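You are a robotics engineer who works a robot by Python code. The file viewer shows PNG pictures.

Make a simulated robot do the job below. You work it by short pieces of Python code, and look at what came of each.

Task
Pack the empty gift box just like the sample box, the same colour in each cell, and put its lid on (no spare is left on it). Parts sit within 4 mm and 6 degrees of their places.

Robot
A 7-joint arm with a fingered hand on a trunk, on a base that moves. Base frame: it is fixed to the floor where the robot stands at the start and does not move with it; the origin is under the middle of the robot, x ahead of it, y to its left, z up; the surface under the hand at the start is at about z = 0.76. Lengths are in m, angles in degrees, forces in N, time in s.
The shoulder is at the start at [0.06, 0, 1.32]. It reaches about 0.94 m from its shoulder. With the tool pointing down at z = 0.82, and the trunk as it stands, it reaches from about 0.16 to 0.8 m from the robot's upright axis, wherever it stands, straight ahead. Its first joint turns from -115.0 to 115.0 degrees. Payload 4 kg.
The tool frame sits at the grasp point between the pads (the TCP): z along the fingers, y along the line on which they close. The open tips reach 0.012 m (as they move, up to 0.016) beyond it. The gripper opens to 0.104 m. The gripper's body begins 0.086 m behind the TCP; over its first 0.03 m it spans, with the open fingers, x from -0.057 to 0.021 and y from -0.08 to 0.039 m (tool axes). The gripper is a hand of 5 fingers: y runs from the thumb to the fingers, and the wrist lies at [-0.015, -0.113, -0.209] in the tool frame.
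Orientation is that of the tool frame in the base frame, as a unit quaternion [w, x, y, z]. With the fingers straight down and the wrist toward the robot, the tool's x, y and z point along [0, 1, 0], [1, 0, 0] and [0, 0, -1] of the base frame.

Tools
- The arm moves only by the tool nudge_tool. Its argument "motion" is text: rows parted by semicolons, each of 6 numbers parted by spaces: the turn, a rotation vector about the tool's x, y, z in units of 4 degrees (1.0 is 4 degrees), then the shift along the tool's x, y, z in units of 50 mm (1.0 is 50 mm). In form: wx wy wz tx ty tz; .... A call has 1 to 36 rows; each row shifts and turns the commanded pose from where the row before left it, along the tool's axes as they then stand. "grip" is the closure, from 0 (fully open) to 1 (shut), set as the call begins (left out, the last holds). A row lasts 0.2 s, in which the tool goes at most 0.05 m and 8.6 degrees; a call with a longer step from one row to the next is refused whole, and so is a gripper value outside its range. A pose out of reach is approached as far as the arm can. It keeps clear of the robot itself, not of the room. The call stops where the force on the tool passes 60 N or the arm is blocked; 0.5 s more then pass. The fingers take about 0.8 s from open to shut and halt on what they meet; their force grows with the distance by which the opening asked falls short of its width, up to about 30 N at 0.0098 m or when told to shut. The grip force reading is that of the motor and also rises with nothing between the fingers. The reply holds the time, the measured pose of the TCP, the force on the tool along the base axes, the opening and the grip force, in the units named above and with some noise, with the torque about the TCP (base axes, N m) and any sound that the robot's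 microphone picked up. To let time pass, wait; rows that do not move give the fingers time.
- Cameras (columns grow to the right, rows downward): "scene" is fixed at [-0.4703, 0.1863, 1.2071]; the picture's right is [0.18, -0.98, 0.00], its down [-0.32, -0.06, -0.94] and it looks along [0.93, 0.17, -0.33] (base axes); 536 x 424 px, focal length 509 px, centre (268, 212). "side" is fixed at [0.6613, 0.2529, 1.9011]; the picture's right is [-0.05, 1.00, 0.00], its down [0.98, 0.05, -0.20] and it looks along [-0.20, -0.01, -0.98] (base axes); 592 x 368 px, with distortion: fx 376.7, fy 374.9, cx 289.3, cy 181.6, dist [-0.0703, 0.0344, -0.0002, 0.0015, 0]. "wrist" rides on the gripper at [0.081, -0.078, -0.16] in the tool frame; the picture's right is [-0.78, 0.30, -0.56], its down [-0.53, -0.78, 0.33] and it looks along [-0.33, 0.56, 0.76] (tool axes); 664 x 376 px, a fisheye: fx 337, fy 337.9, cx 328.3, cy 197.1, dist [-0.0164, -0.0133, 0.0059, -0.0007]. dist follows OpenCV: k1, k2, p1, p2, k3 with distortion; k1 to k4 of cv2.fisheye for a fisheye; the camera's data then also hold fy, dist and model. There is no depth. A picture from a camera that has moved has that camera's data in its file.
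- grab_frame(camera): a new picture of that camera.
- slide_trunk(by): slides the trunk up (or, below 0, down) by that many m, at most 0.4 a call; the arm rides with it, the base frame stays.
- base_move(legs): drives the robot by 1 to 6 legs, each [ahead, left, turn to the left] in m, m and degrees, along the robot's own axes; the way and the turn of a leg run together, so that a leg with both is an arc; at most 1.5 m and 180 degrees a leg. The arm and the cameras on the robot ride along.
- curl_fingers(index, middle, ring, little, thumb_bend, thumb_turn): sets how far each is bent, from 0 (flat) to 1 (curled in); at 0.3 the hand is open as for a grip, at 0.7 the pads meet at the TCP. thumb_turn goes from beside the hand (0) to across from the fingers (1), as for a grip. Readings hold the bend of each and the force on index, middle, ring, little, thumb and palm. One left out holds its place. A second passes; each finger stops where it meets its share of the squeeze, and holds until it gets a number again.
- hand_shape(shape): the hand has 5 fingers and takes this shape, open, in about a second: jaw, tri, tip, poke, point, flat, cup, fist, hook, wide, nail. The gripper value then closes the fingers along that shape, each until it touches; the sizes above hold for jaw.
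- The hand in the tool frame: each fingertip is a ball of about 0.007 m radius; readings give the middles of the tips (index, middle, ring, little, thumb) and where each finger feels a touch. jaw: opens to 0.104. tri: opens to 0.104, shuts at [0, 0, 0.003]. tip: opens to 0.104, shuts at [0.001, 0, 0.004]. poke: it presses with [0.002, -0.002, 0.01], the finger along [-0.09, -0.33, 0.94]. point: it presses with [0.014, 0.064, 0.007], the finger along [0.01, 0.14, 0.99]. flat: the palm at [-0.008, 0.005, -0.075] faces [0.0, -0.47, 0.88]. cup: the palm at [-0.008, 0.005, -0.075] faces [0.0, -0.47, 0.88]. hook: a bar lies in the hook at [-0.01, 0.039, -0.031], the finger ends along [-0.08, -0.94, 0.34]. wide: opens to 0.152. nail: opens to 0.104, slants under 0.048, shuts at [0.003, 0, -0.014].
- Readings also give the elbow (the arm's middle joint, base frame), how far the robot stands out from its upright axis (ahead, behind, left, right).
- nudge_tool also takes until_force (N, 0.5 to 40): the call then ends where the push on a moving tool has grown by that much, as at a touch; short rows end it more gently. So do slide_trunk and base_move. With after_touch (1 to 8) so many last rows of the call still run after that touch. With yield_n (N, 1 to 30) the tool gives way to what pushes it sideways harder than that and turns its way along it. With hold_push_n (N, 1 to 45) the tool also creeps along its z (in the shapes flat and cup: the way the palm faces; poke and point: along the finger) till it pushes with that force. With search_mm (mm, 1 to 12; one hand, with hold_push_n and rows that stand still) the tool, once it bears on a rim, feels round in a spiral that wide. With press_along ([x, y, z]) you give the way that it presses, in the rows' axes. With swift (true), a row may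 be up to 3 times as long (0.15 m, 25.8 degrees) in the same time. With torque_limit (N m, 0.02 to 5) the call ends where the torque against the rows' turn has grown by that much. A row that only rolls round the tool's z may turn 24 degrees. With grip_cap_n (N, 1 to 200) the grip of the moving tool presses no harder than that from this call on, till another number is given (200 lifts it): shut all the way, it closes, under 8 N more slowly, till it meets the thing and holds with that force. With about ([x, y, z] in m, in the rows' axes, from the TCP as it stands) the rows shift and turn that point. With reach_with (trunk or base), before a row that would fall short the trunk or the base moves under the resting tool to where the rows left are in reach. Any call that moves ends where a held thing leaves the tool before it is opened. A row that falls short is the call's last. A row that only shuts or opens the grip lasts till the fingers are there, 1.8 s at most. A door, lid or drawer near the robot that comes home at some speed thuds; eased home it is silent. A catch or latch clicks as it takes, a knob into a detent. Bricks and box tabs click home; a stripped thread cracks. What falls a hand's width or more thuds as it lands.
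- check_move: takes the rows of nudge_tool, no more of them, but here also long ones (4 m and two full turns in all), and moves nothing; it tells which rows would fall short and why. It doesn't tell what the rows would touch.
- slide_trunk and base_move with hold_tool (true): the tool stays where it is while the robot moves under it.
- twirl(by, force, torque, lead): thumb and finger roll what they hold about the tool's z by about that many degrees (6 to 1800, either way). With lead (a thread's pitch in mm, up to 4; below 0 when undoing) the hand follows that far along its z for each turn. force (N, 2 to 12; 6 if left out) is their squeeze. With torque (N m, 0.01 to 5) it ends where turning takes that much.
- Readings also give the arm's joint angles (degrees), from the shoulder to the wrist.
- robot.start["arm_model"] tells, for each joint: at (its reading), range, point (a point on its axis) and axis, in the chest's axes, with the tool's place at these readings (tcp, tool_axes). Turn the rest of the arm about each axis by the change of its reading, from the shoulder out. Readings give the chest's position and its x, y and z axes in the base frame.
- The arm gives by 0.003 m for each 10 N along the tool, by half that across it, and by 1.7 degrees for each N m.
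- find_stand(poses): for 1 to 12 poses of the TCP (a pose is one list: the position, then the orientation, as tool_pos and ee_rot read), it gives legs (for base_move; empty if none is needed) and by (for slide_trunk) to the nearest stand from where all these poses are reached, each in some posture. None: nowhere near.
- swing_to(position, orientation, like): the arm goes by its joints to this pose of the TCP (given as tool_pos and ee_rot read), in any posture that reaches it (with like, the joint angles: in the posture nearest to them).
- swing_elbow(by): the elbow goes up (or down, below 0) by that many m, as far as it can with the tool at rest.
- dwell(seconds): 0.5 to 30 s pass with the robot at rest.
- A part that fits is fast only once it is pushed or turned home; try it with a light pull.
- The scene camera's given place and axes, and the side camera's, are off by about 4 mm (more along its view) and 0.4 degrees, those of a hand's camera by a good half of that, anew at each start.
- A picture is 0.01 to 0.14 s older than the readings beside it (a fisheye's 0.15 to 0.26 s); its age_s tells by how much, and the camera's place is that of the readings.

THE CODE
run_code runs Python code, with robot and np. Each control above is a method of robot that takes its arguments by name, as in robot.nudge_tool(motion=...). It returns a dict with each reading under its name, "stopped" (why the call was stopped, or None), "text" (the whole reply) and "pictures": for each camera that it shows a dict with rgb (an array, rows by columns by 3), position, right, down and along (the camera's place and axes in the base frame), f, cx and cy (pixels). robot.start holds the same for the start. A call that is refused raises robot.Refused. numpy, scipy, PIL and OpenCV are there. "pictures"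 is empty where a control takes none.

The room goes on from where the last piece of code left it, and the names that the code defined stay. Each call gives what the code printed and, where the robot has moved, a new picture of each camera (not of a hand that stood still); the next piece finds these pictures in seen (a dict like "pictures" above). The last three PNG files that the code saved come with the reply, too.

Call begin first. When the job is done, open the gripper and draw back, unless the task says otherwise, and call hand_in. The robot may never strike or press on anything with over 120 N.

Request:
begin()

```text
The code runs in /workdir/runs/start0.
time: 0.0
tool_pos: [0.4744, 0.0335, 1.0268]
ee_rot: [0.0, 0.707, 0.707, -0.001]
wrist_force: [-1.1, -0.3, 0.2]
torque: [0.01, 0.0, 0.01]
gripper_width: 0.1038
gripper_force: 0.0
shape: jaw
bend: [0.3, 0.3, 0.3, 0.3, 0.3, 0.97]
finger forces: [0.0, 0.1, 0.0, 0.0, 0.0, 0.0]
fingertips: [[0.0053, 0.0581, 0.0021], [-0.0117, 0.0592, 0.0042], [-0.028, 0.0589, -0.0008], [-0.0431, 0.0568, -0.0181], [0.0, -0.0587, 0.0019]]
joint angles: [14.7, 44.5, 19.7, 127.1, 22.1, -29.5, -28.1]
elbow: [0.2953, -0.0618, 1.5702]
trunk travel left (down, up): [-0.9, 0.09]
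robot x, y, heading: [-0.0037, 0.0025, 0.0]
stands out: [0.551, 0.276, 0.276, 0.276]
chest position: [0.0017, 0.0015, 1.3204]
chest axes: [[1.0, 0.0, -0.0014], [0.0, 1.0, -0.0005], [0.0014, 0.0005, 1.0]]
at 0 s; pictures: scene, wrist, side
```

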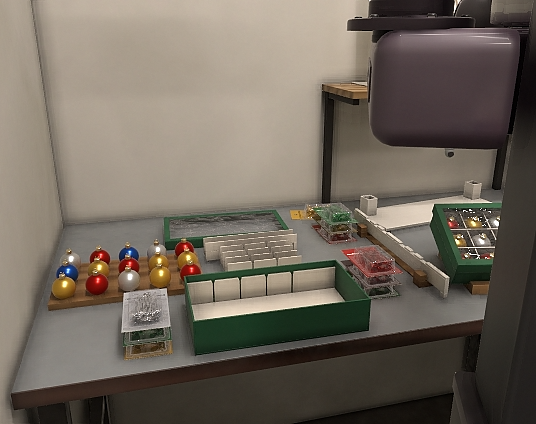

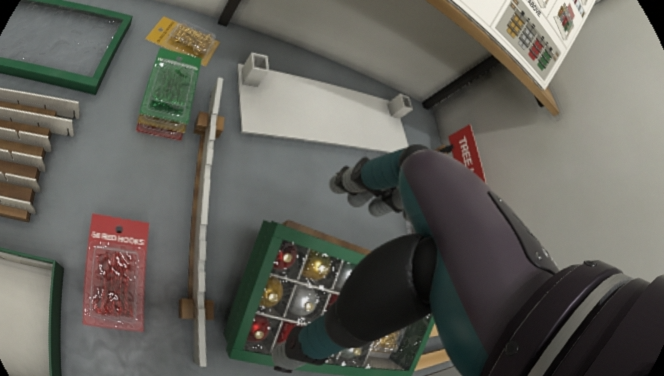

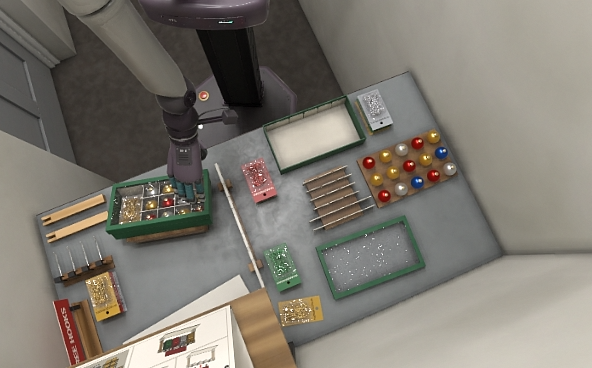

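```python
import numpy as np, cv2, json
from PIL import Image
print(robot.start.keys())
for k,v in robot.start.items():
    if k not in('pictures',): print(k, v)
for c,p in robot.start['pictures'].items():
    print(c,{k:(v if k!='rgb' else v.shape) for k,v in p.items()})
def crop(rgb,box,s,name):
    im=Image.fromarray(rgb).crop(box); im=im.resize((int(im.width*s),int(im.height*s)),Image.BICUBIC); im.save(name)
P=robot.start['pictures']
crop(P['side']['rgb'],(230,60,500,340),4,'a.png')
crop(P['side']['rgb'],(30,130,270,368),4,'b.png')
crop(P['scene']['rgb'],(30,180,536,400),3,'c.png')
```

```text
dict_keys(['stopped', 'text', 'time', 'tool_pos', 'ee_rot', 'wrist_force', 'torque', 'gripper_width', 'gripper_force', 'shape', 'bend', 'finger forces', 'fingertips', 'joint angles', 'elbow', 'trunk travel left (down, up)', 'robot x, y, heading', 'stands out', 'chest position', 'chest axes', 'pictures', 'arm_model'])
stopped None
text time: 0.0
tool_pos: [0.4744, 0.0335, 1.0268]
ee_rot: [0.0, 0.707, 0.707, -0.001]
wrist_force: [-1.1, -0.3, 0.2]
torque: [0.01, 0.0, 0.01]
gripper_width: 0.1038
gripper_force: 0.0
shape: jaw
bend: [0.3, 0.3, 0.3, 0.3, 0.3, 0.97]
finger forces: [0.0, 0.1, 0.0, 0.0, 0.0, 0.0]
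fingertips: [[0.0053, 0.0581, 0.0021], [-0.0117, 0.0592, 0.0042], [-0.028, 0.0589, -0.0008], [-0.0431, 0.0568, -0.0181], [0.0, -0.0587, 0.0019]]
joint angles: [14.7, 44.5, 19.7, 127.1, 22.1, -29.5, -28.1]
elbow: [0.2953, -0.0618, 1.5702]
trunk travel left (down, up): [-0.9, 0.09]
robot x, y, heading: [-0.0037, 0.0025, 0.0]
stands out: [0.551, 0.276, 0.276, 0.276]
chest position: [0.0017, 0.0015, 1.3204]
chest axes: [[1.0, 0.0, -0.0014], [0.0, 1.0, -0.0005], [0.0014, 0.0005, 1.0]]
time 0.0
tool_pos [0.4744, 0.0335, 1.0268]
ee_rot [0.0, 0.707, 0.707, -0.001]
wrist_force [-1.1, -0.3, 0.2]
torque [0.01, 0.0, 0.01]
gripper_width 0.1038
gripper_force 0.0
shape jaw
bend [0.3, 0.3, 0.3, 0.3, 0.3, 0.97]
finger forces [0.0, 0.1, 0.0, 0.0, 0.0, 0.0]
fingertips [[0.0053, 0.0581, 0.0021], [-0.0117, 0.0592, 0.0042], [-0.028, 0.0589, -0.0008], [-0.0431, 0.0568, -0.0181], [0.0, -0.0587, 0.0019]]
joint angles [14.7, 44.5, 19.7, 127.1, 22.1, -29.5, -28.1]
elbow [0.2953, -0.0618, 1.5702]
trunk travel left (down, up) [-0.9, 0.09]
robot x, y, heading [-0.0037, 0.0025, 0.0]
stands out [0.551, 0.276, 0.276, 0.276]
chest position [0.0017, 0.0015, 1.3204]
chest axes [[1.0, 0.0, -0.0014], [0.0, 1.0, -0.0005], [0.0014, 0.0005, 1.0]]
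arm_model {'at': [14.73, 44.49, 19.74, 127.07, 22.13, -29.45, -28.12], 'range': [[-112.0, 112.0], [-18.0, 155.0], [-147.0, 147.0], [2.0, 152.0], [-164.0, 164.0], [-115.0, 115.0], [-172.0, 172.0]], 'point': [[0.0583, -0.0006, -0.0998], [0.0581, -0.0007, 0.0002], [0.1292, -0.0194, 0.0752], [0.295, -0.0632, 0.2502], [0.3151, -0.0371, 0.1431], [0.3578, 0.0182, -0.0844], [0.4, 0.0182, -0.1402]], 'axis': [[0.0014, 0.0005, -1.0], [0.2542, 0.9672, 0.0009], [0.6768, -0.1785, 0.7142], [0.0059, 0.9714, 0.2372], [0.1795, 0.2323, -0.9559], [0.376, 0.8817, 0.2849], [0.6033, 0.0004, -0.7975]], 'slides': [False, False, False, False, False, False, False], 'tcp': [0.4716, 0.0333, -0.2934], 'tool_axes': [[0.0001, 1.0, 0.0005], [1.0, -0.0001, 0.0018], [0.0018, 0.0005, -1.0]]}
scene {'position': array([-0.4703,  0.1863,  1.2071]), 'right': array([ 0.1802, -0.9836,  0.    ]), 'down': array([-0.3249, -0.0595, -0.9439]), 'along': array([ 0.9284,  0.1701, -0.3303]), 'f': 509.0, 'cx': 268.0, 'cy': 212.0, 'age_s': 0.018, 'rgb': (424, 536, 3)}
wrist {'position': array([0.3961, 0.116 , 1.1861]), 'right': array([ 0.2967, -0.7761,  0.5566]), 'down': array([-0.7778, -0.5345, -0.3306]), 'along': array([ 0.5541, -0.3347, -0.7622]), 'f': 337.0, 'cx': 328.3, 'cy': 197.1, 'fy': 337.9, 'dist': array([-0.0164, -0.0133,  0.0059, -0.0007]), 'model': 'fisheye', 'age_s': 0.21, 'rgb': (376, 664, 3)}
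side {'position': array([0.6613, 0.2529, 1.9011]), 'right': array([-0.051 ,  0.9987,  0.    ]), 'down': array([ 0.9785,  0.05  , -0.2001]), 'along': array([-0.1998, -0.0102, -0.9798]), 'f': 376.7, 'cx': 289.3, 'cy': 181.6, 'fy': 374.9, 'dist': array([-0.0703,  0.0344, -0.0002,  0.0015,  0.    ]), 'model': 'radial', 'age_s': 0.019, 'rgb': (368, 592, 3)}
at 0 s; pictures: a.png, b.png, c.png
```

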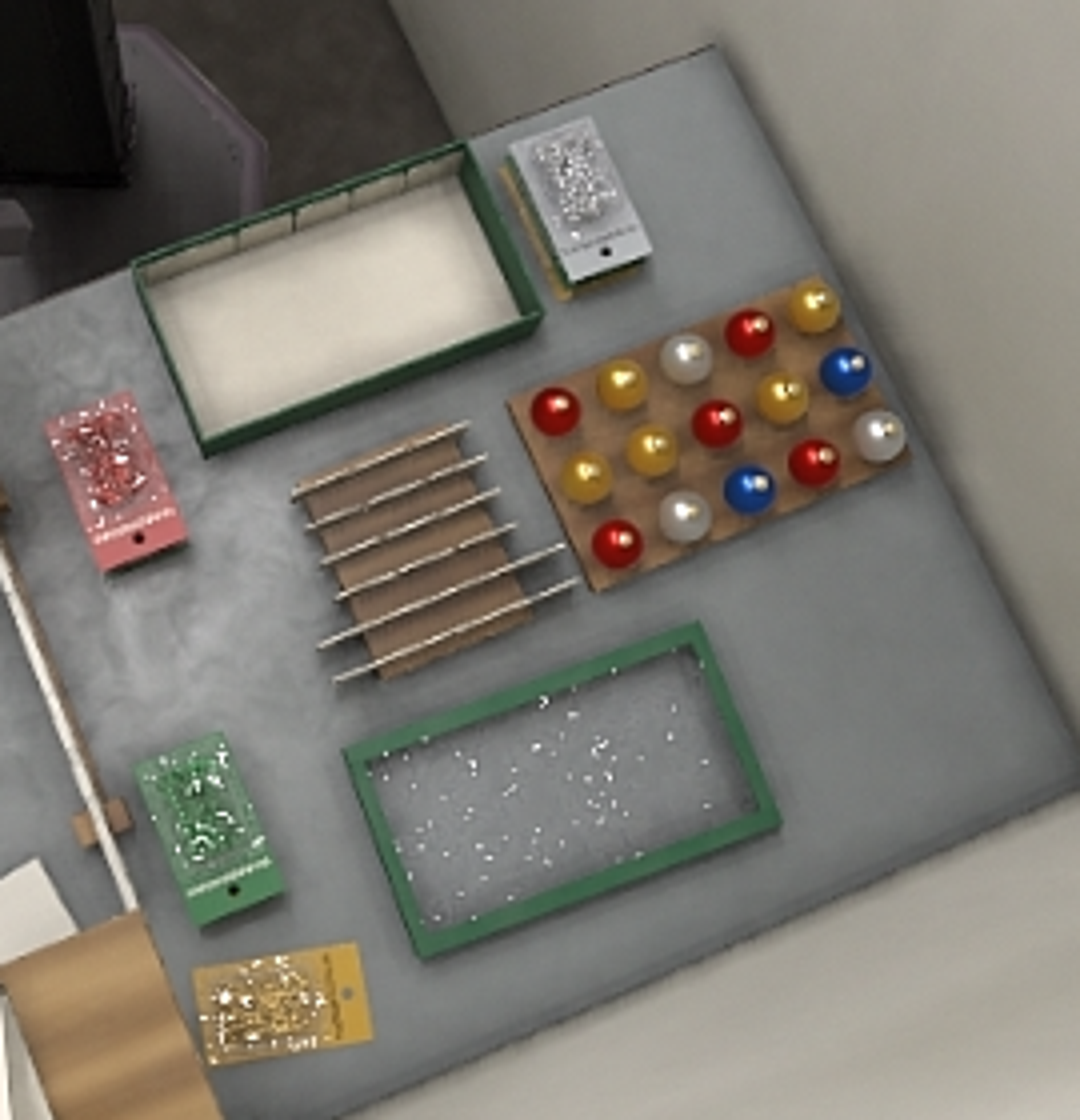

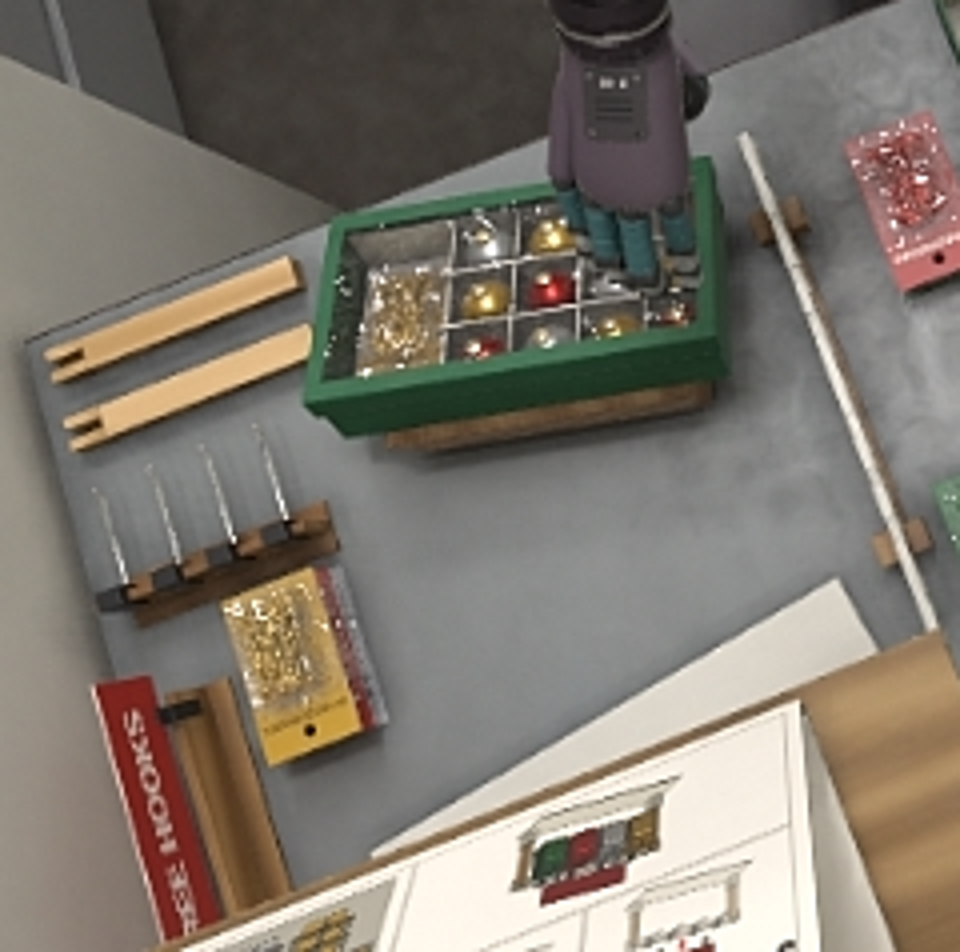

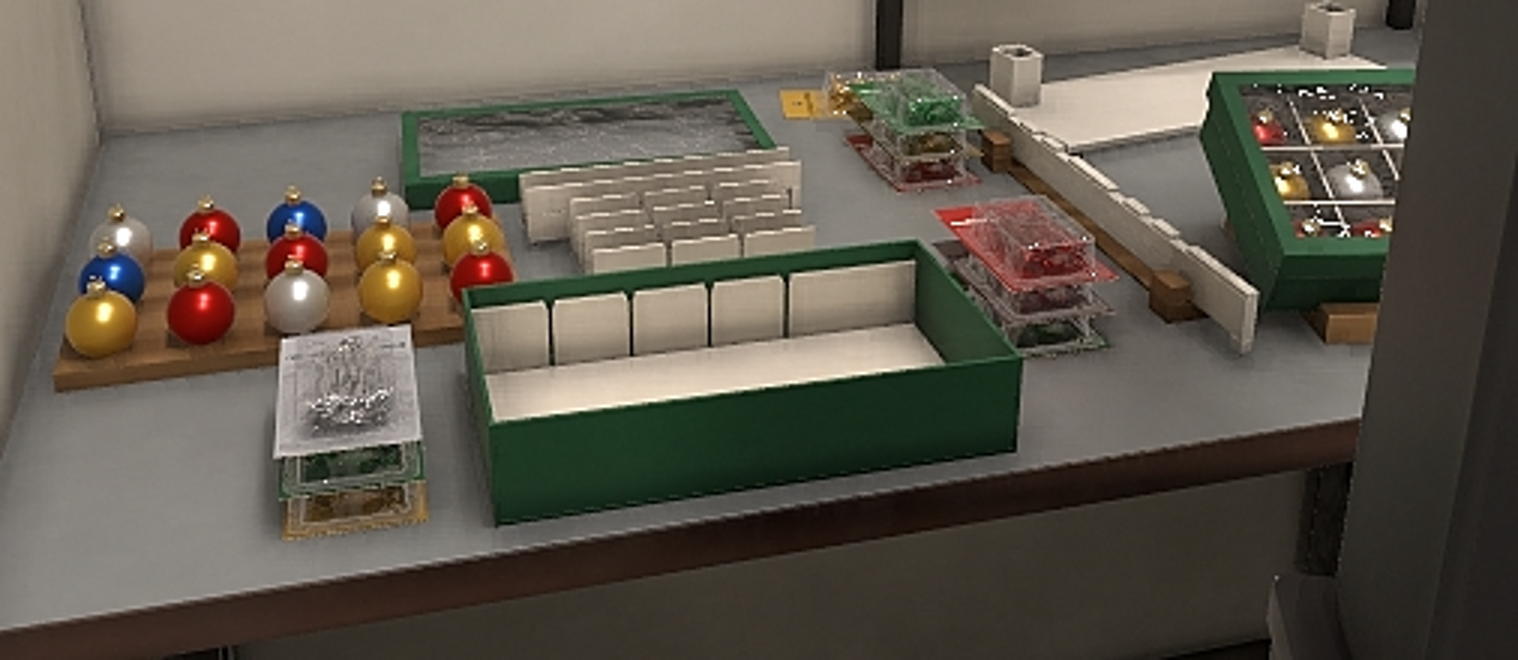

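```python
lib = r'''
import numpy as np, cv2
from PIL import Image, ImageDraw
from scipy.spatial.transform import Rotation as Rot
def camR(c): return np.array([c['right'],c['down'],c['along']],float)
def ray(c,u,v):
    fx=c['f']; fy=c.get('fy',fx); K=np.array([[fx,0,c['cx']],[0,fy,c['cy']],[0,0,1.]])
    m=c.get('model')
    if m=='fisheye':
        x=(u-c['cx'])/fx; y=(v-c['cy'])/fy; td=np.hypot(x,y); k=c['dist']; t=td
        for _ in range(20): t=td/(1+k[0]*t**2+k[1]*t**4+k[2]*t**6+k[3]*t**8)
        d=np.array([np.sin(t)*x/max(td,1e-12),np.sin(t)*y/max(td,1e-12),np.cos(t)])
    elif m=='radial':
        p=cv2.undistortPoints(np.array([[[u,v]]],float),K,np.array(c['dist'],float))[0,0]; d=np.array([p[0],p[1],1.])
    else: d=np.array([(u-c['cx'])/fx,(v-c['cy'])/fy,1.])
    d=camR(c).T@d
    return d/np.linalg.norm(d)
def proj(c,P):
    P=np.asarray(P,float); sh=P.shape[:-1]; P=P.reshape(-1,3)
    q=(P-np.array(c['position']))@camR(c).T
    fx=c['f']; fy=c.get('fy',fx); m=c.get('model')
    if m=='fisheye':
        r=np.hypot(q[:,0],q[:,1]); t=np.arctan2(r,q[:,2]); k=c['dist']
        td=t*(1+k[0]*t**2+k[1]*t**4+k[2]*t**6+k[3]*t**8); s=td/np.maximum(r,1e-12); x=q[:,0]*s; y=q[:,1]*s
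    else:
        x=q[:,0]/q[:,2]; y=q[:,1]/q[:,2]
        if m=='radial':
            k1,k2,p1,p2,k3=c['dist']; r2=x*x+y*y; g=1+k1*r2+k2*r2**2+k3*r2**3
            x,y=x*g+2*p1*x*y+p2*(r2+2*x*x), y*g+p1*(r2+2*y*y)+2*p2*x*y
    return np.stack([fx*x+c['cx'],fy*y+c['cy']],-1).reshape(sh+(2,))
def onz(c,u,v,z):
    d=ray(c,u,v); p=np.array(c['position']); return p+d*(z-p[2])/d[2]
def tri(obs):
    A=np.zeros((3,3)); b=np.zeros(3)
    for c,u,v in obs:
        d=ray(c,u,v); M=np.eye(3)-np.outer(d,d); A+=M; b+=M@np.array(c['position'])
    X=np.linalg.solve(A,b)
    return X,[round(float(np.linalg.norm(proj(c,X)-[u,v])),2) for c,u,v in obs]
def crop(rgb,box,s,name,gain=1.0):
    im=Image.fromarray(np.clip(rgb.astype(float)*gain,0,255).astype(np.uint8)).crop(box); im=im.resize((int(im.width*s),int(im.height*s)),Image.BICUBIC); im.save(name); return im
def q2R(q): return Rot.from_quat([q[1],q[2],q[3],q[0]]).as_matrix()
def R2q(R):
    q=Rot.from_matrix(R).as_quat(); return [float(q[3]),float(q[0]),float(q[1]),float(q[2])]
'''
open('lib.py','w').write(lib); exec(lib)
np.set_printoptions(precision=4,suppress=True,linewidth=150)
S=P['side']; C=P['scene']
def s4(x,y): return (230+(x+.5)/4-.5,60+(y+.5)/4-.5)
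def c3(x,y): return (30+(x+.5)/3-.5,180+(y+.5)/3-.5)
prs={'box near-left top':((468,143),(490,424)),'box near-right top':((132,263),(1021,357)),'box far-right top':((205,455),(921,240)),'box far-left top':((543,317),(462,288)),
'lid near-left':((700,622),(405,184)),'lid far-left':((780,822),(402,111)),'lid far-right':((422,958),(738,89)),
'gold ball':((814,306),(101,323)),'red ball':((750,332),(201,312)),'table corner':((714,45),(-5,640)),'long strip L':((578,582),(520,174)),'long strip R':((334,681),(789,149))}
for k,(a,b) in prs.items(): print(k,tri([(S,*s4(*a)),(C,*c3(*b))]))
```

```text
box near-left top (array([0.1526, 0.4092, 0.8083]), [1.05, 2.21])
box near-right top (array([0.2668, 0.1536, 0.8093]), [0.85, 1.65])
box far-right top (array([0.414 , 0.216 , 0.8057]), [0.29, 0.45])
box far-left top (array([0.292 , 0.4706, 0.808 ]), [1.64, 2.84])
lid near-left (array([0.5163, 0.5972, 0.7726]), [1.01, 1.37])
lid far-left (array([0.6627, 0.6561, 0.7741]), [1.21, 1.41])
lid far-right (array([0.7725, 0.3923, 0.7735]), [0.44, 0.48])
gold ball (array([0.262 , 0.6879, 0.7804]), [0.96, 1.71])
red ball (array([0.2863, 0.6368, 0.7801]), [0.99, 1.71])
table corner (array([0.0293, 0.6134, 0.751 ]), [1.91, 4.68])
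long strip L (array([0.4938, 0.4998, 0.7967]), [1.31, 1.8])
long strip R (array([0.5767, 0.3203, 0.7973]), [0.73, 0.95])
at 0 s; pictures: none, as the robot has not moved
```

```python
lib2 = r'''
ST={'last':None}
def upd(r):
    ST['last']=r; return r
def pose():
    r=ST['last']; return np.array(r['tool_pos'],float), q2R(r['ee_rot'])
def brief(r=None,tag=''):
    r=r or ST['last']
    print(tag,'t',r.get('time'),'pos',r['tool_pos'],'F',r['wrist_force'],'w',r['gripper_width'],'gf',r['gripper_force'],'ff',r['finger forces'],'stop',r['stopped'])
def mkrows(p0,R0,way,step=0.03,ang=6.0):
    rows=[]; p=np.array(p0,float); R=R0.copy()
    for (p1,R1) in way:
        p1=np.array(p1,float); R1=R if R1 is None else R1
        rv=Rot.from_matrix(R.T@R1).as_rotvec(); a=np.degrees(np.linalg.norm(rv))
        n=int(max(1,np.ceil(np.linalg.norm(p1-p)/step-1e-9),np.ceil(a/ang-1e-9)))
        dp=(p1-p)/n; dR=Rot.from_rotvec(rv/n).as_matrix()
        for i in range(n):
            rows.append(np.r_[np.degrees(rv/n)/4,R.T@dp/0.05]); R=R@dR; p=p+dp
    return rows
def fmt(rows): return '; '.join(' '.join('%.5f'%x for x in r) for r in rows)
def run_rows(rows,**kw):
    r=None
    for i in range(0,len(rows),36):
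        r=upd(robot.nudge_tool(motion=fmt(rows[i:i+36]),**kw))
        if r['stopped']: print('STOPPED:',r['stopped']); break
    return r
def goto(p1,R1=None,step=0.03,ang=6.0,via=(),still=0,**kw):
    p,R=pose(); rows=mkrows(p,R,list(via)+[(p1,R1)],step,ang)+[np.zeros(6)]*still
    return run_rows(rows,**kw)
def check(p1,R1=None,via=(),step=0.1,ang=20):
    p,R=pose(); rows=mkrows(p,R,list(via)+[(p1,R1)],step,ang)
    r=robot.check_move(motion=fmt(rows)); return r['text']
def Rz(a): return Rot.from_euler('z',a,degrees=True).as_matrix()
def Rx(a): return Rot.from_euler('x',a,degrees=True).as_matrix()
def Ry(a): return Rot.from_euler('y',a,degrees=True).as_matrix()
R0=np.array([[0,1,0],[1,0,0],[0,0,-1.]])
def Rdown(yaw): return Rz(yaw)@R0   # yaw: heading of the tool's y (thumb -> fingers)
def grab(cam): return robot.grab_frame(camera=cam)['pictures'][cam]
'''
open('lib2.py','w').write(lib2); exec(lib2)
upd(robot.start)
print(check([0.45,-0.13,1.05],Rdown(0)))
r=goto([0.45,-0.13,1.05],Rdown(0)); print(r['text'])
```

```text
every row is in reach
fingertips at the last pose, as now bent (base frame): [[0.507, -0.124, 1.046], [0.508, -0.141, 1.045], [0.508, -0.158, 1.049], [0.506, -0.173, 1.068], [0.39, -0.13, 1.047]]
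time: 2.6
tool_pos: [0.4494, -0.1318, 1.0487]
ee_rot: [0.0, 0.707, 0.707, -0.001]
wrist_force: [0.7, 0.3, 0.5]
torque: [-0.03, -0.01, 0.0]
gripper_width: 0.1038
gripper_force: 0.0
shape: jaw
bend: [0.3, 0.3, 0.3, 0.3, 0.3, 0.97]
finger forces: [0.0, 0.1, 0.0, 0.1, 0.0, 0.0]
fingertips: [[0.0053, 0.0581, 0.0021], [-0.0117, 0.0592, 0.0042], [-0.028, 0.0589, -0.0008], [-0.0431, 0.0568, -0.0181], [0.0, -0.0587, 0.0019]]
joint angles: [52.6, 41.9, 27.3, 126.1, -11.6, -15.9, -24.5]
elbow: [0.2019, -0.1876, 1.5811]
joints allow a turn about the tool's z of: [360.0, -210.0]
trunk travel left (down, up): [-0.9, 0.09]
robot x, y, heading: [-0.0037, 0.0025, 0.0]
stands out: [0.526, 0.276, 0.276, 0.276]
chest position: [0.001, 0.0001, 1.3197]
chest axes: [[1.0, 0.0, -0.0011], [0.0, 1.0, 0.0002], [0.0011, -0.0002, 1.0]]
at 3 s; pictures: scene, wrist, side
```

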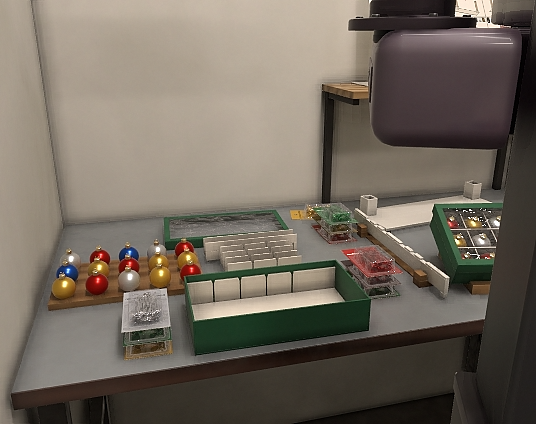

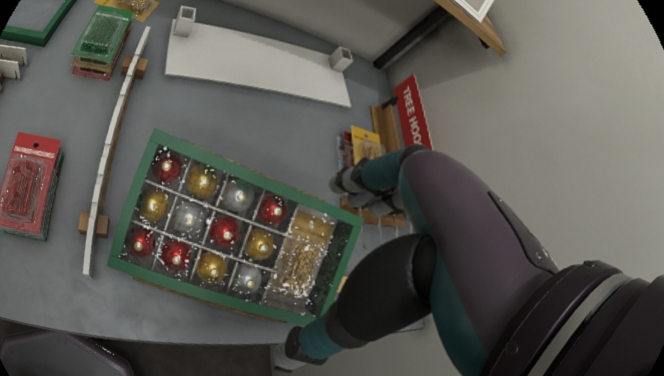

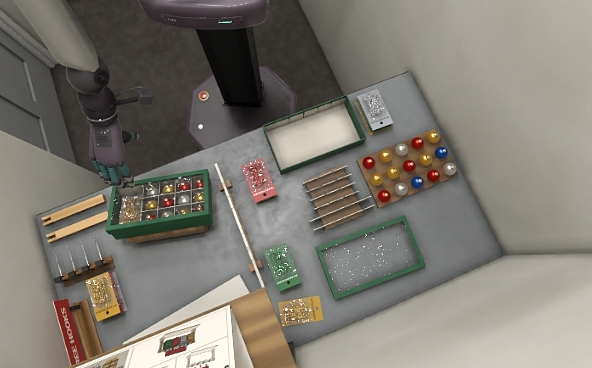

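```python
W1=seen['wrist']; S1=seen['side']
crop(W1['rgb'],(100,120,380,330),4,'a.png',1.3)
crop(S1['rgb'],(95,160,225,250),8,'b.png',1.2)
def a4(x,y): return (100+(x+.5)/4-.5,120+(y+.5)/4-.5)
print(tri([(W1,155,128),(S1,212,215)]), tri([(W1,108,265),(S1,208,170)]))
```

```text
(array([0.5582, 0.0323, 0.8734]), [2.59, 1.14]) (array([ 0.4139, -0.0033,  0.8053]), [0.76, 0.32])
at 3 s; pictures: a.png, b.png
```

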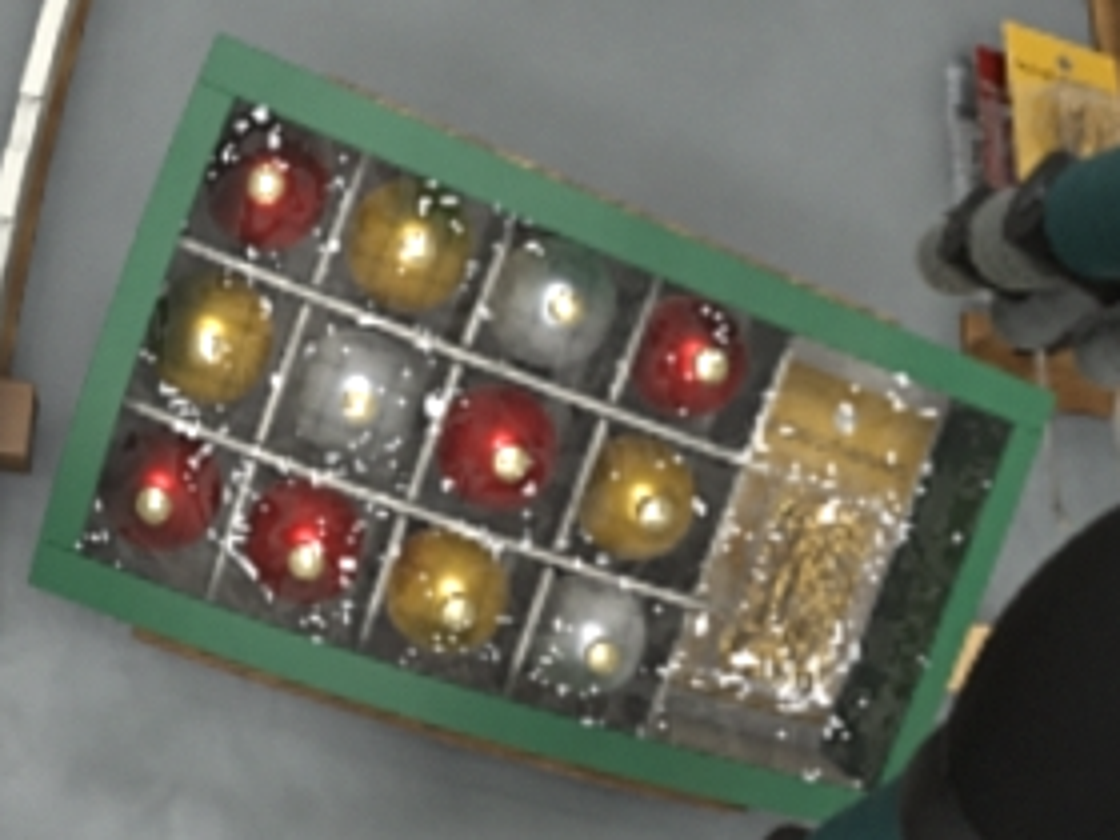

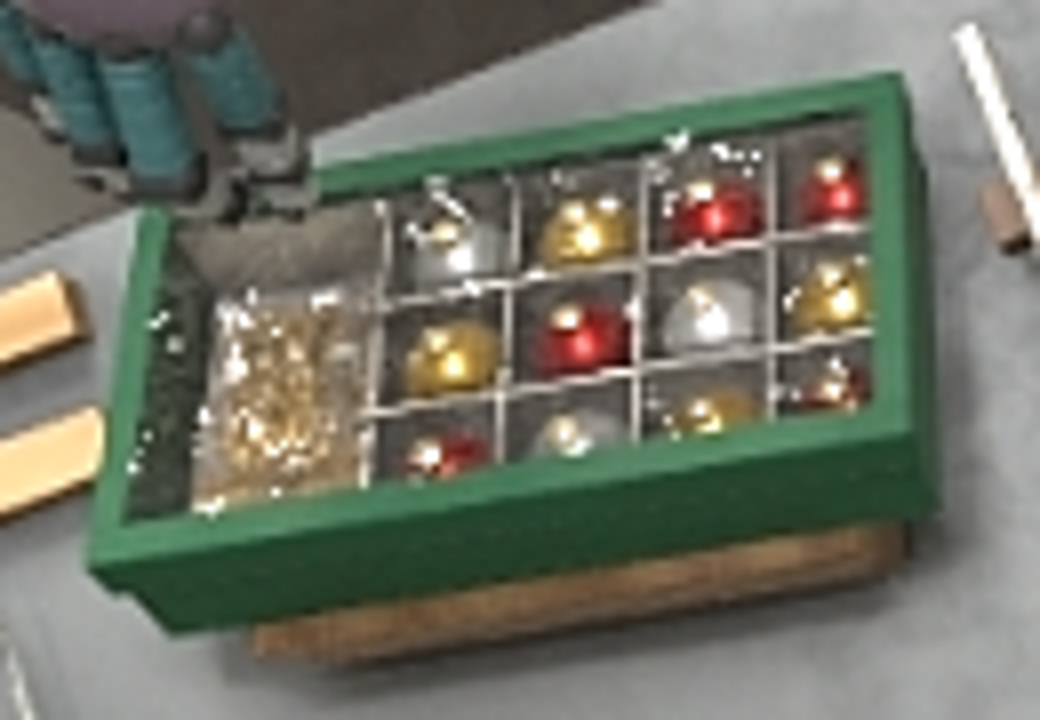

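```python
print('shelf corner',tri([(S,265,289),(C,357,93)]), tri([(S,298,368),(C,325,84)]))
for n,uv in {'tab near right':(36,214),'tab near left':(408,71),'tab far left':(502,256),'tab far':(315,339)}.items(): print(n,onz(S,*uv,0.748))
r=goto([0.40,-0.20,0.97],Rdown(15)); brief()
```

```text
shelf corner (array([0.7291, 0.2025, 1.08  ]), [1.08, 1.03]) (array([0.8827, 0.2832, 1.085 ]), [0.75, 0.58])
tab near right [ 0.5719 -0.5534  0.748 ]
tab near left [0.0248 0.6199 0.748 ]
tab far left [0.6263 0.9023 0.748 ]
tab far [0.8914 0.3392 0.748 ]
 t 4.0 pos [0.3992, -0.1993, 0.9705] F [-1.1, -0.1, -0.7] w 0.1038 gf 0.0 ff [0.0, 0.1, 0.1, 0.0, 0.0, 0.0] stop None
at 4 s; pictures: scene, wrist, side
```

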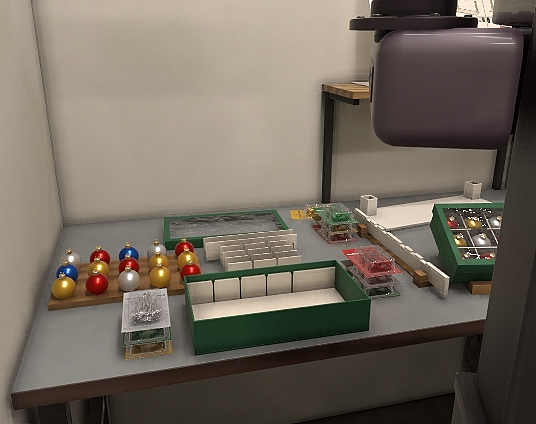

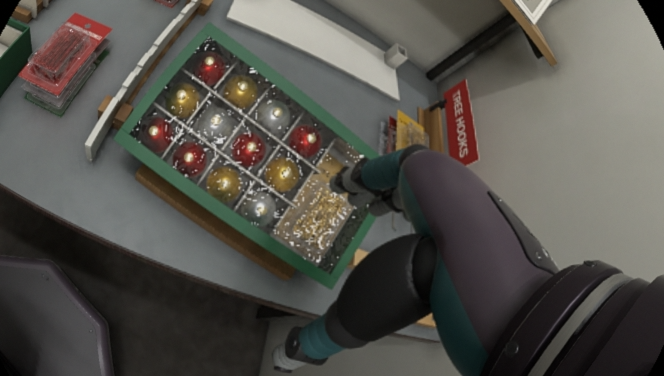

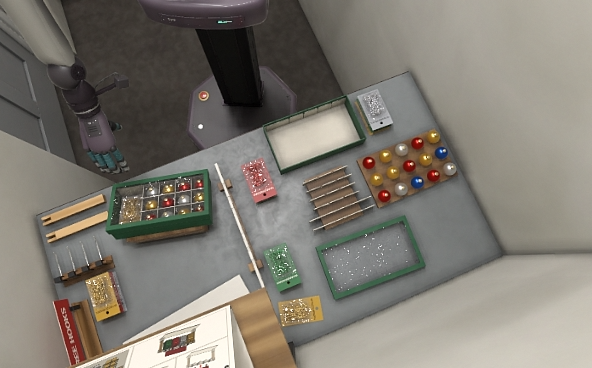

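```python
W2=seen['wrist']
r=goto([0.47,-0.28,0.97],Rdown(25)); brief()
robot.dwell(seconds=0.5)
W3=grab('wrist')
crop(W3['rgb'],(60,20,360,300),3.5,'a.png',1.3)
```

```text
t 5.4 pos [0.4706, -0.2784, 0.967] F [0.5, 0.3, 1.0] w 0.1036 gf 0.0 ff [0.1, 0.0, 0.1, 0.0, 0.0, 0.0] stop None
at 6 s; pictures: scene, wrist, side, a.png
```

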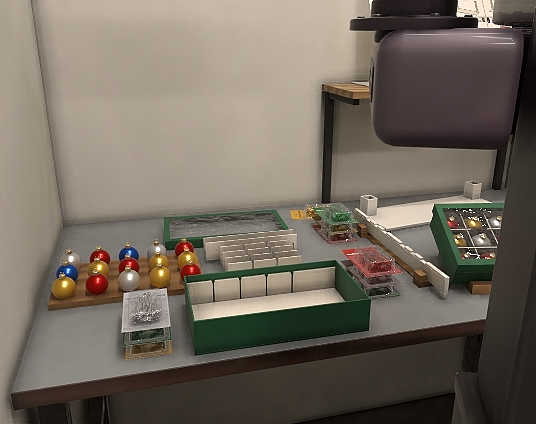

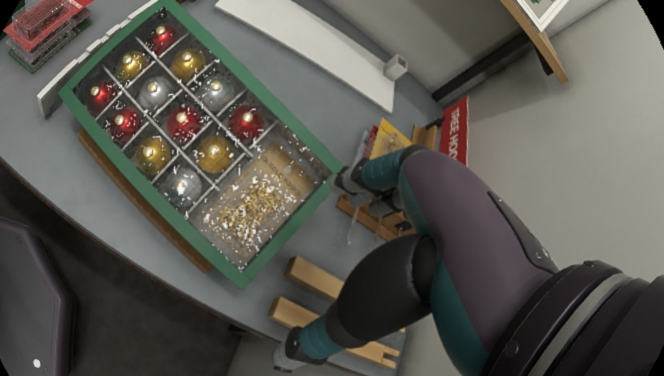

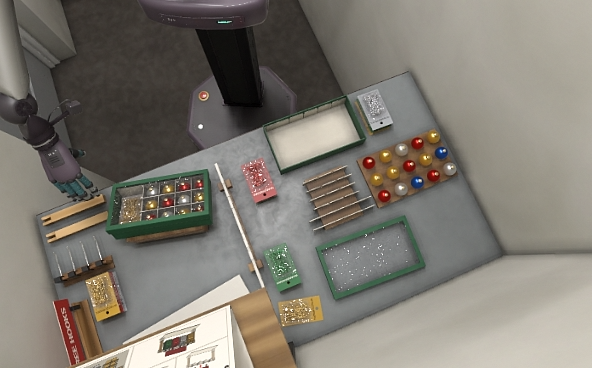

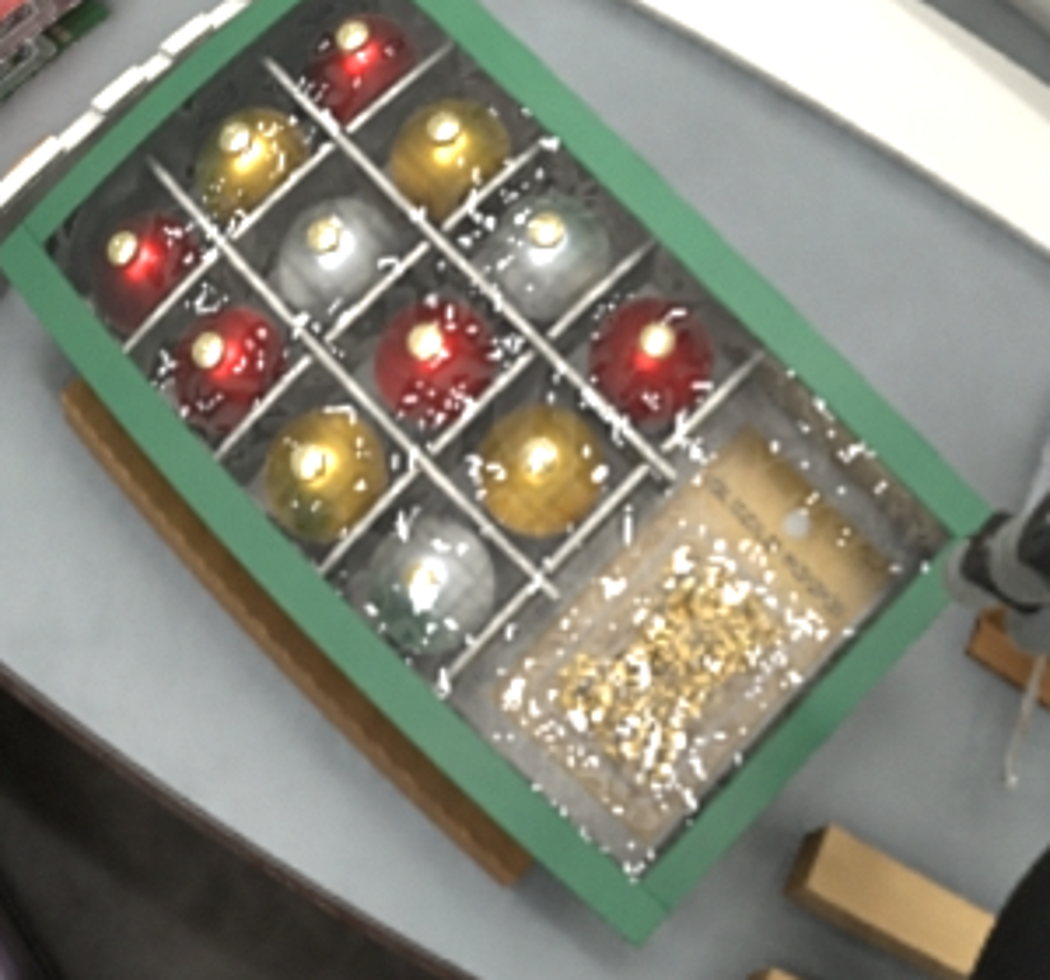

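```python
Rt=Rz(30)@Ry(-30)@R0
print(check([0.62,-0.05,1.27],Rt,via=[([0.45,-0.15,1.1],Rdown(25))]))
r=goto([0.62,-0.05,1.27],Rt,via=[([0.45,-0.15,1.1],Rdown(25))]); print(r['text'])
robot.dwell(seconds=0.5)
W4=grab('wrist')
crop(W4['rgb'],(100,0,500,300),3,'a.png',1.0)
```

```text
every row is in reach
fingertips at the last pose, as now bent (base frame): [[0.659, -0.018, 1.299], [0.669, -0.032, 1.298], [0.676, -0.048, 1.302], [0.674, -0.066, 1.317], [0.575, -0.074, 1.241]]
time: 9.7
tool_pos: [0.6184, -0.0505, 1.2721]
ee_rot: [0.133, 0.483, 0.836, 0.224]
wrist_force: [-0.7, 0.9, 0.1]
torque: [0.0, -0.01, 0.03]
gripper_width: 0.1036
gripper_force: 0.2
shape: jaw
bend: [0.3, 0.3, 0.3, 0.3, 0.3, 0.97]
finger forces: [0.0, 0.0, 0.0, 0.0, 0.0, 0.0]
fingertips: [[0.0053, 0.0581, 0.0021], [-0.0117, 0.0592, 0.0042], [-0.028, 0.0589, -0.0008], [-0.0431, 0.0568, -0.0181], [0.0, -0.0587, 0.0019]]
joint angles: [75.5, 62.4, 81.5, 104.6, -33.2, 10.4, -33.8]
elbow: [0.1339, -0.2981, 1.4822]
joints allow a turn about the tool's z of: [60.0, -170.0]
trunk travel left (down, up): [-0.9, 0.09]
robot x, y, heading: [-0.0037, 0.0025, 0.0]
stands out: [0.688, 0.276, 0.276, 0.383]
chest position: [0.0011, -0.001, 1.3203]
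chest axes: [[1.0, 0.0, -0.0011], [0.0, 1.0, 0.0005], [0.0011, -0.0005, 1.0]]
at 10 s; pictures: scene, wrist, side, a.png
```

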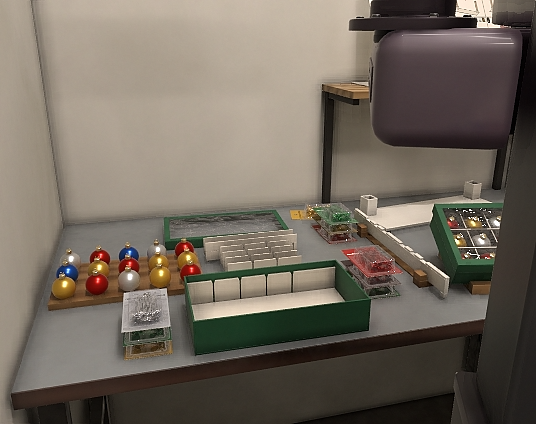

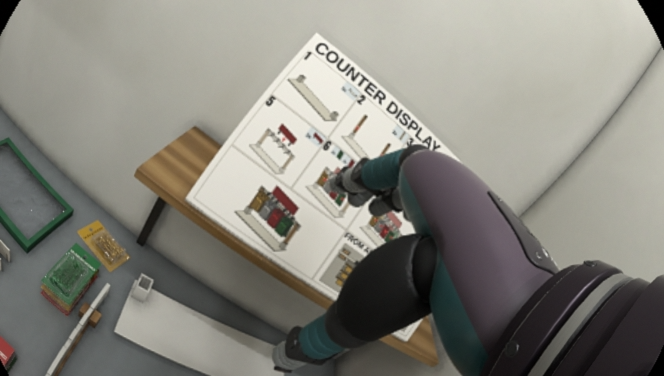

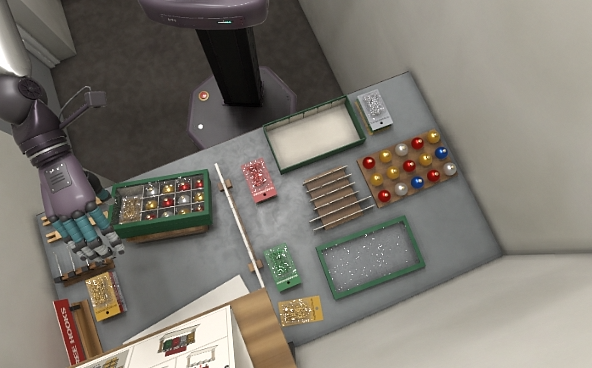

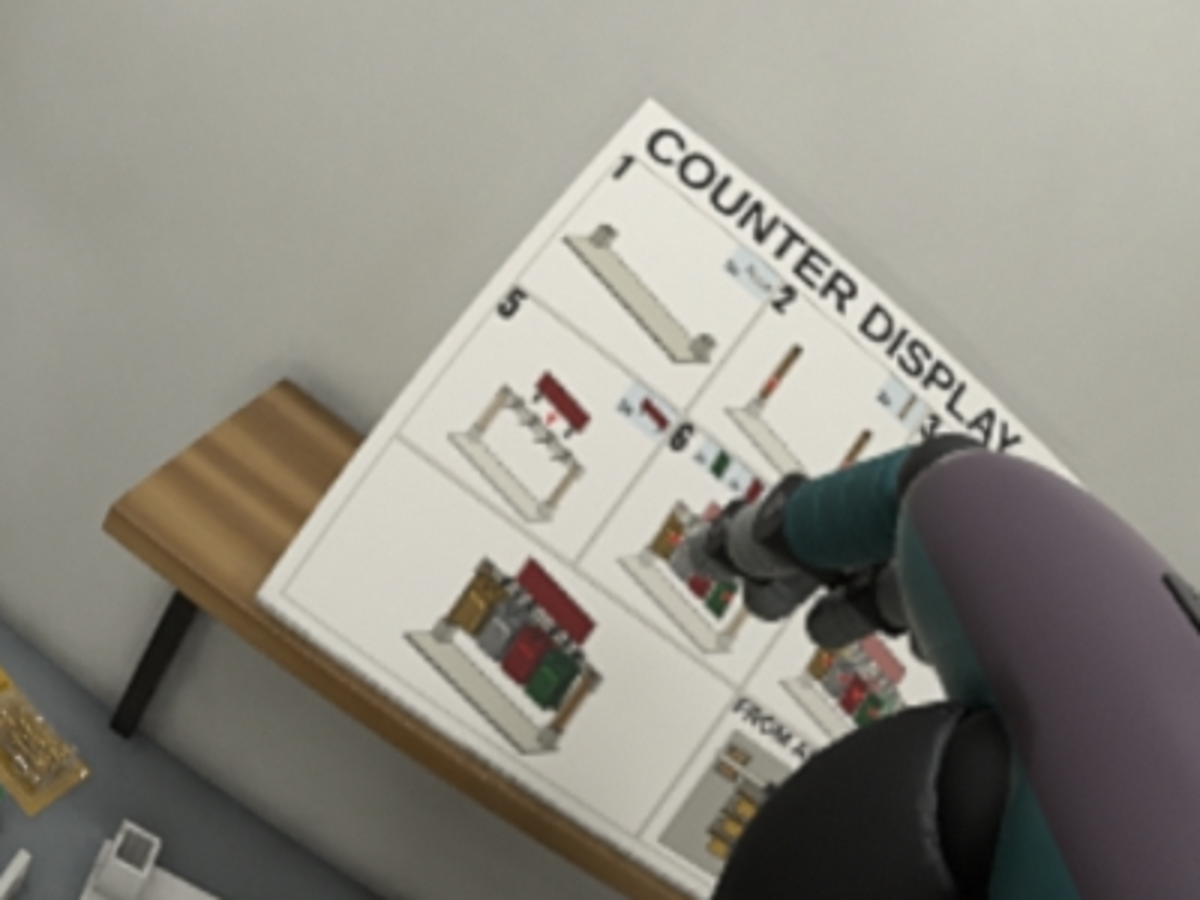

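```python
TH=23.5
def uv2b(u,v,z): return Rz(TH)@np.array([u,v,z])
def b2uv(p): return Rz(-TH)@np.array(p)
r=goto(uv2b(0.47,0.05,0.97),Rdown(TH),via=[([0.45,0.0,1.15],Rdown(TH))]); print(r['text'])
robot.dwell(seconds=0.5)
V=[grab('wrist')]
crop(V[-1]['rgb'],(0,0,450,376),2.8,'a.png',1.1)
```

```text
time: 15.1
tool_pos: [0.409, 0.2336, 0.9718]
ee_rot: [-0.001, 0.547, 0.837, -0.001]
wrist_force: [-0.2, 0.9, -0.2]
torque: [0.03, -0.01, -0.03]
gripper_width: 0.1036
gripper_force: 0.1
shape: jaw
bend: [0.3, 0.3, 0.3, 0.3, 0.3, 0.97]
finger forces: [0.0, 0.2, 0.0, 0.1, 0.0, 0.0]
fingertips: [[0.0053, 0.0581, 0.0021], [-0.0117, 0.0592, 0.0042], [-0.028, 0.0589, -0.0008], [-0.0431, 0.0568, -0.0181], [0.0, -0.0587, 0.0019]]
joint angles: [-21.9, 54.0, 13.2, 122.9, 21.1, -35.7, -19.0]
elbow: [0.3252, 0.1058, 1.5264]
joints allow a turn about the tool's z of: [330.0, -230.0]
trunk travel left (down, up): [-0.9, 0.09]
robot x, y, heading: [-0.0037, 0.0025, 0.0]
stands out: [0.489, 0.276, 0.276, 0.276]
chest position: [0.0024, 0.0013, 1.3209]
chest axes: [[1.0, 0.0, -0.0014], [0.0, 1.0, -0.0014], [0.0014, 0.0014, 1.0]]
at 16 s; pictures: scene, wrist, side, a.png
```

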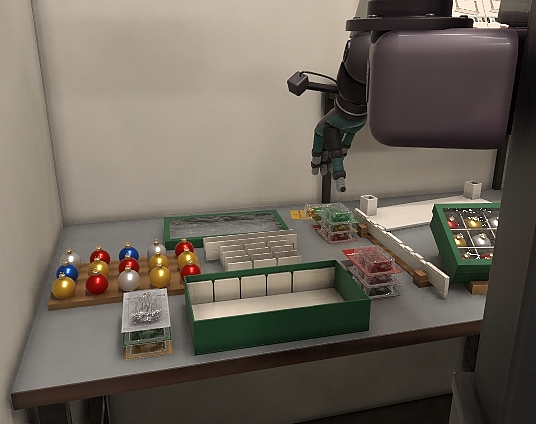

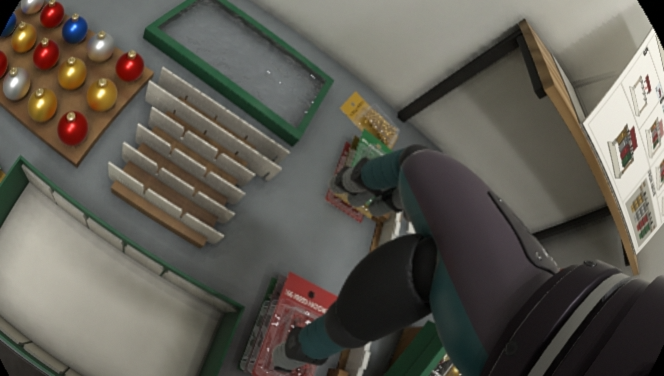

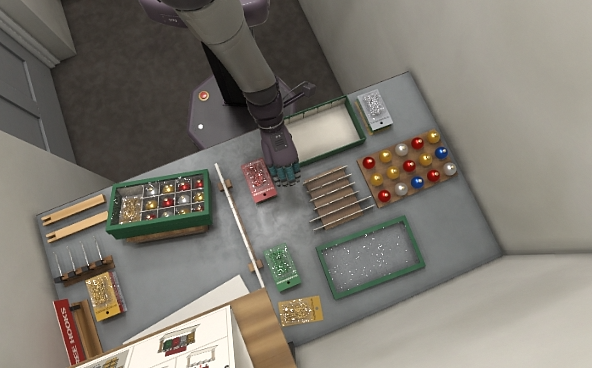

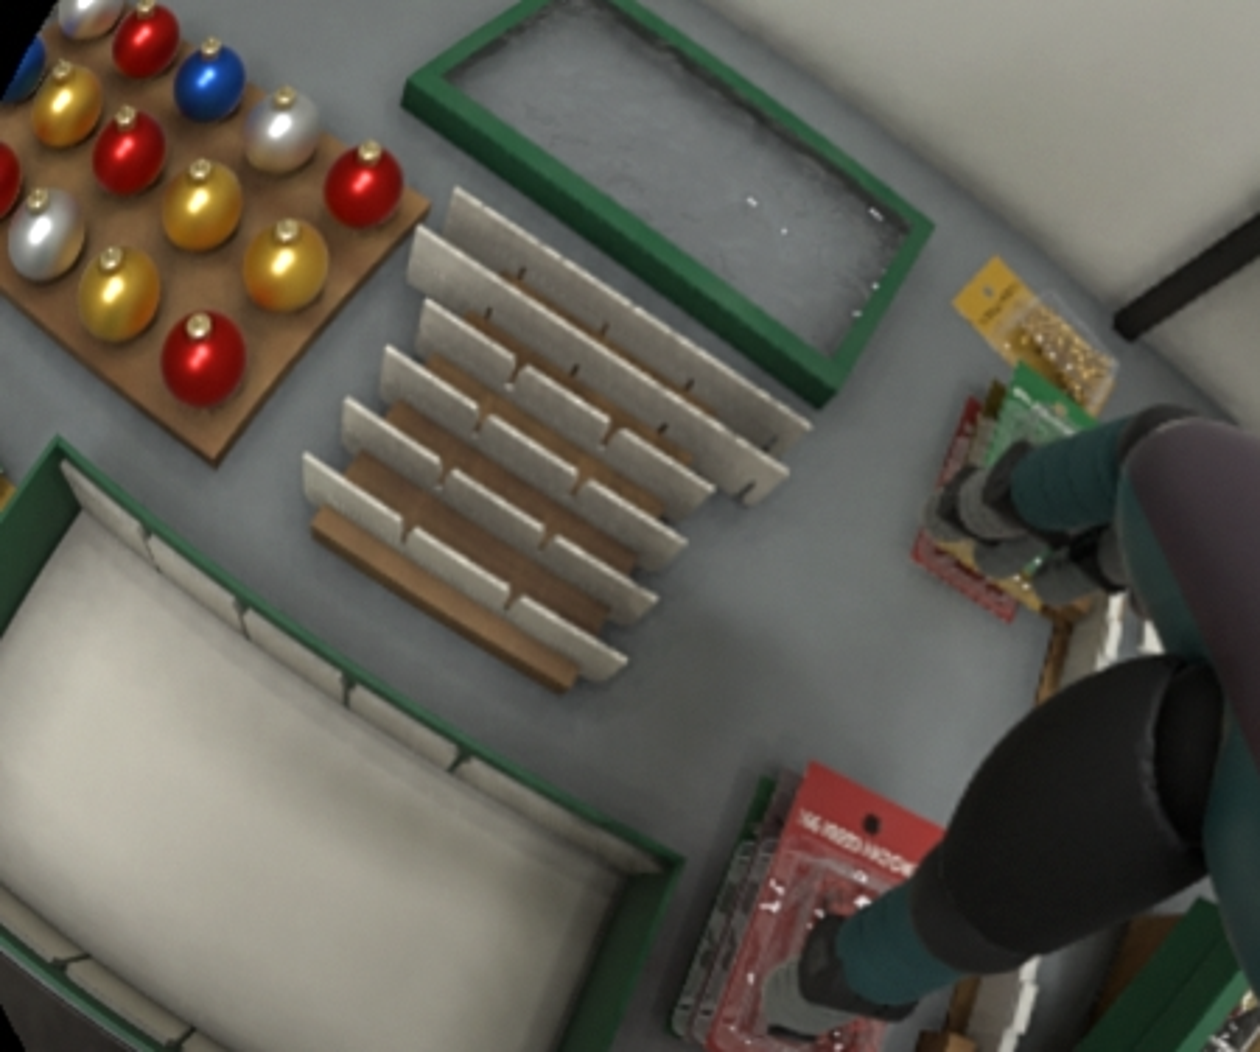

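```python
import pickle
def look(p,R,**kw):
    goto(p,R,**kw); r=upd(robot.dwell(seconds=0.6)); g=robot.grab_frame(camera='wrist'); c=g['pictures']['wrist']
    c['tool_pos']=r['tool_pos']; c['ee_rot']=r['ee_rot']
    if 'tool_pos' in g: c['tool_pos']=g['tool_pos']; c['ee_rot']=g['ee_rot']
    V.append(c); return c
for (u,v,z,yaw) in [(0.55,0.06,0.88,TH),(0.55,0.14,0.88,TH),(0.47,0.12,0.88,TH),(0.40,0.06,0.88,TH),(0.40,0.16,0.88,TH)]:
    c=look(uv2b(u,v,z),Rdown(yaw)); print(len(V)-1,b2uv(c['tool_pos']),b2uv(c['position']))
def sheet(cs,name,box=(0,0,450,376),s=1.6,cols=2,gain=1.1):
    ims=[Image.fromarray(np.clip(c['rgb']*gain,0,255).astype(np.uint8)).crop(box) for c in cs]
    w,h=int(ims[0].width*s),int(ims[0].height*s); rows=(len(ims)+cols-1)//cols
    o=Image.new('RGB',(w*cols,h*rows))
    for i,im in enumerate(ims): o.paste(im.resize((w,h),Image.BICUBIC),((i%cols)*w,(i//cols)*h))
    o.save(name)
sheet(V[1:5],'a.png')
```

```text
1 [0.5494 0.0593 0.8797] [0.4712 0.139  1.041 ]
2 [0.5487 0.1401 0.879 ] [0.4708 0.2222 1.04  ]
3 [0.472  0.1195 0.8808] [0.3937 0.2015 1.0404]
4 [0.4011 0.0605 0.8784] [0.3231 0.1431 1.0393]
5 [0.3986 0.158  0.8826] [0.3203 0.2409 1.0432]
at 25 s; pictures: scene, wrist, side, a.png
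```

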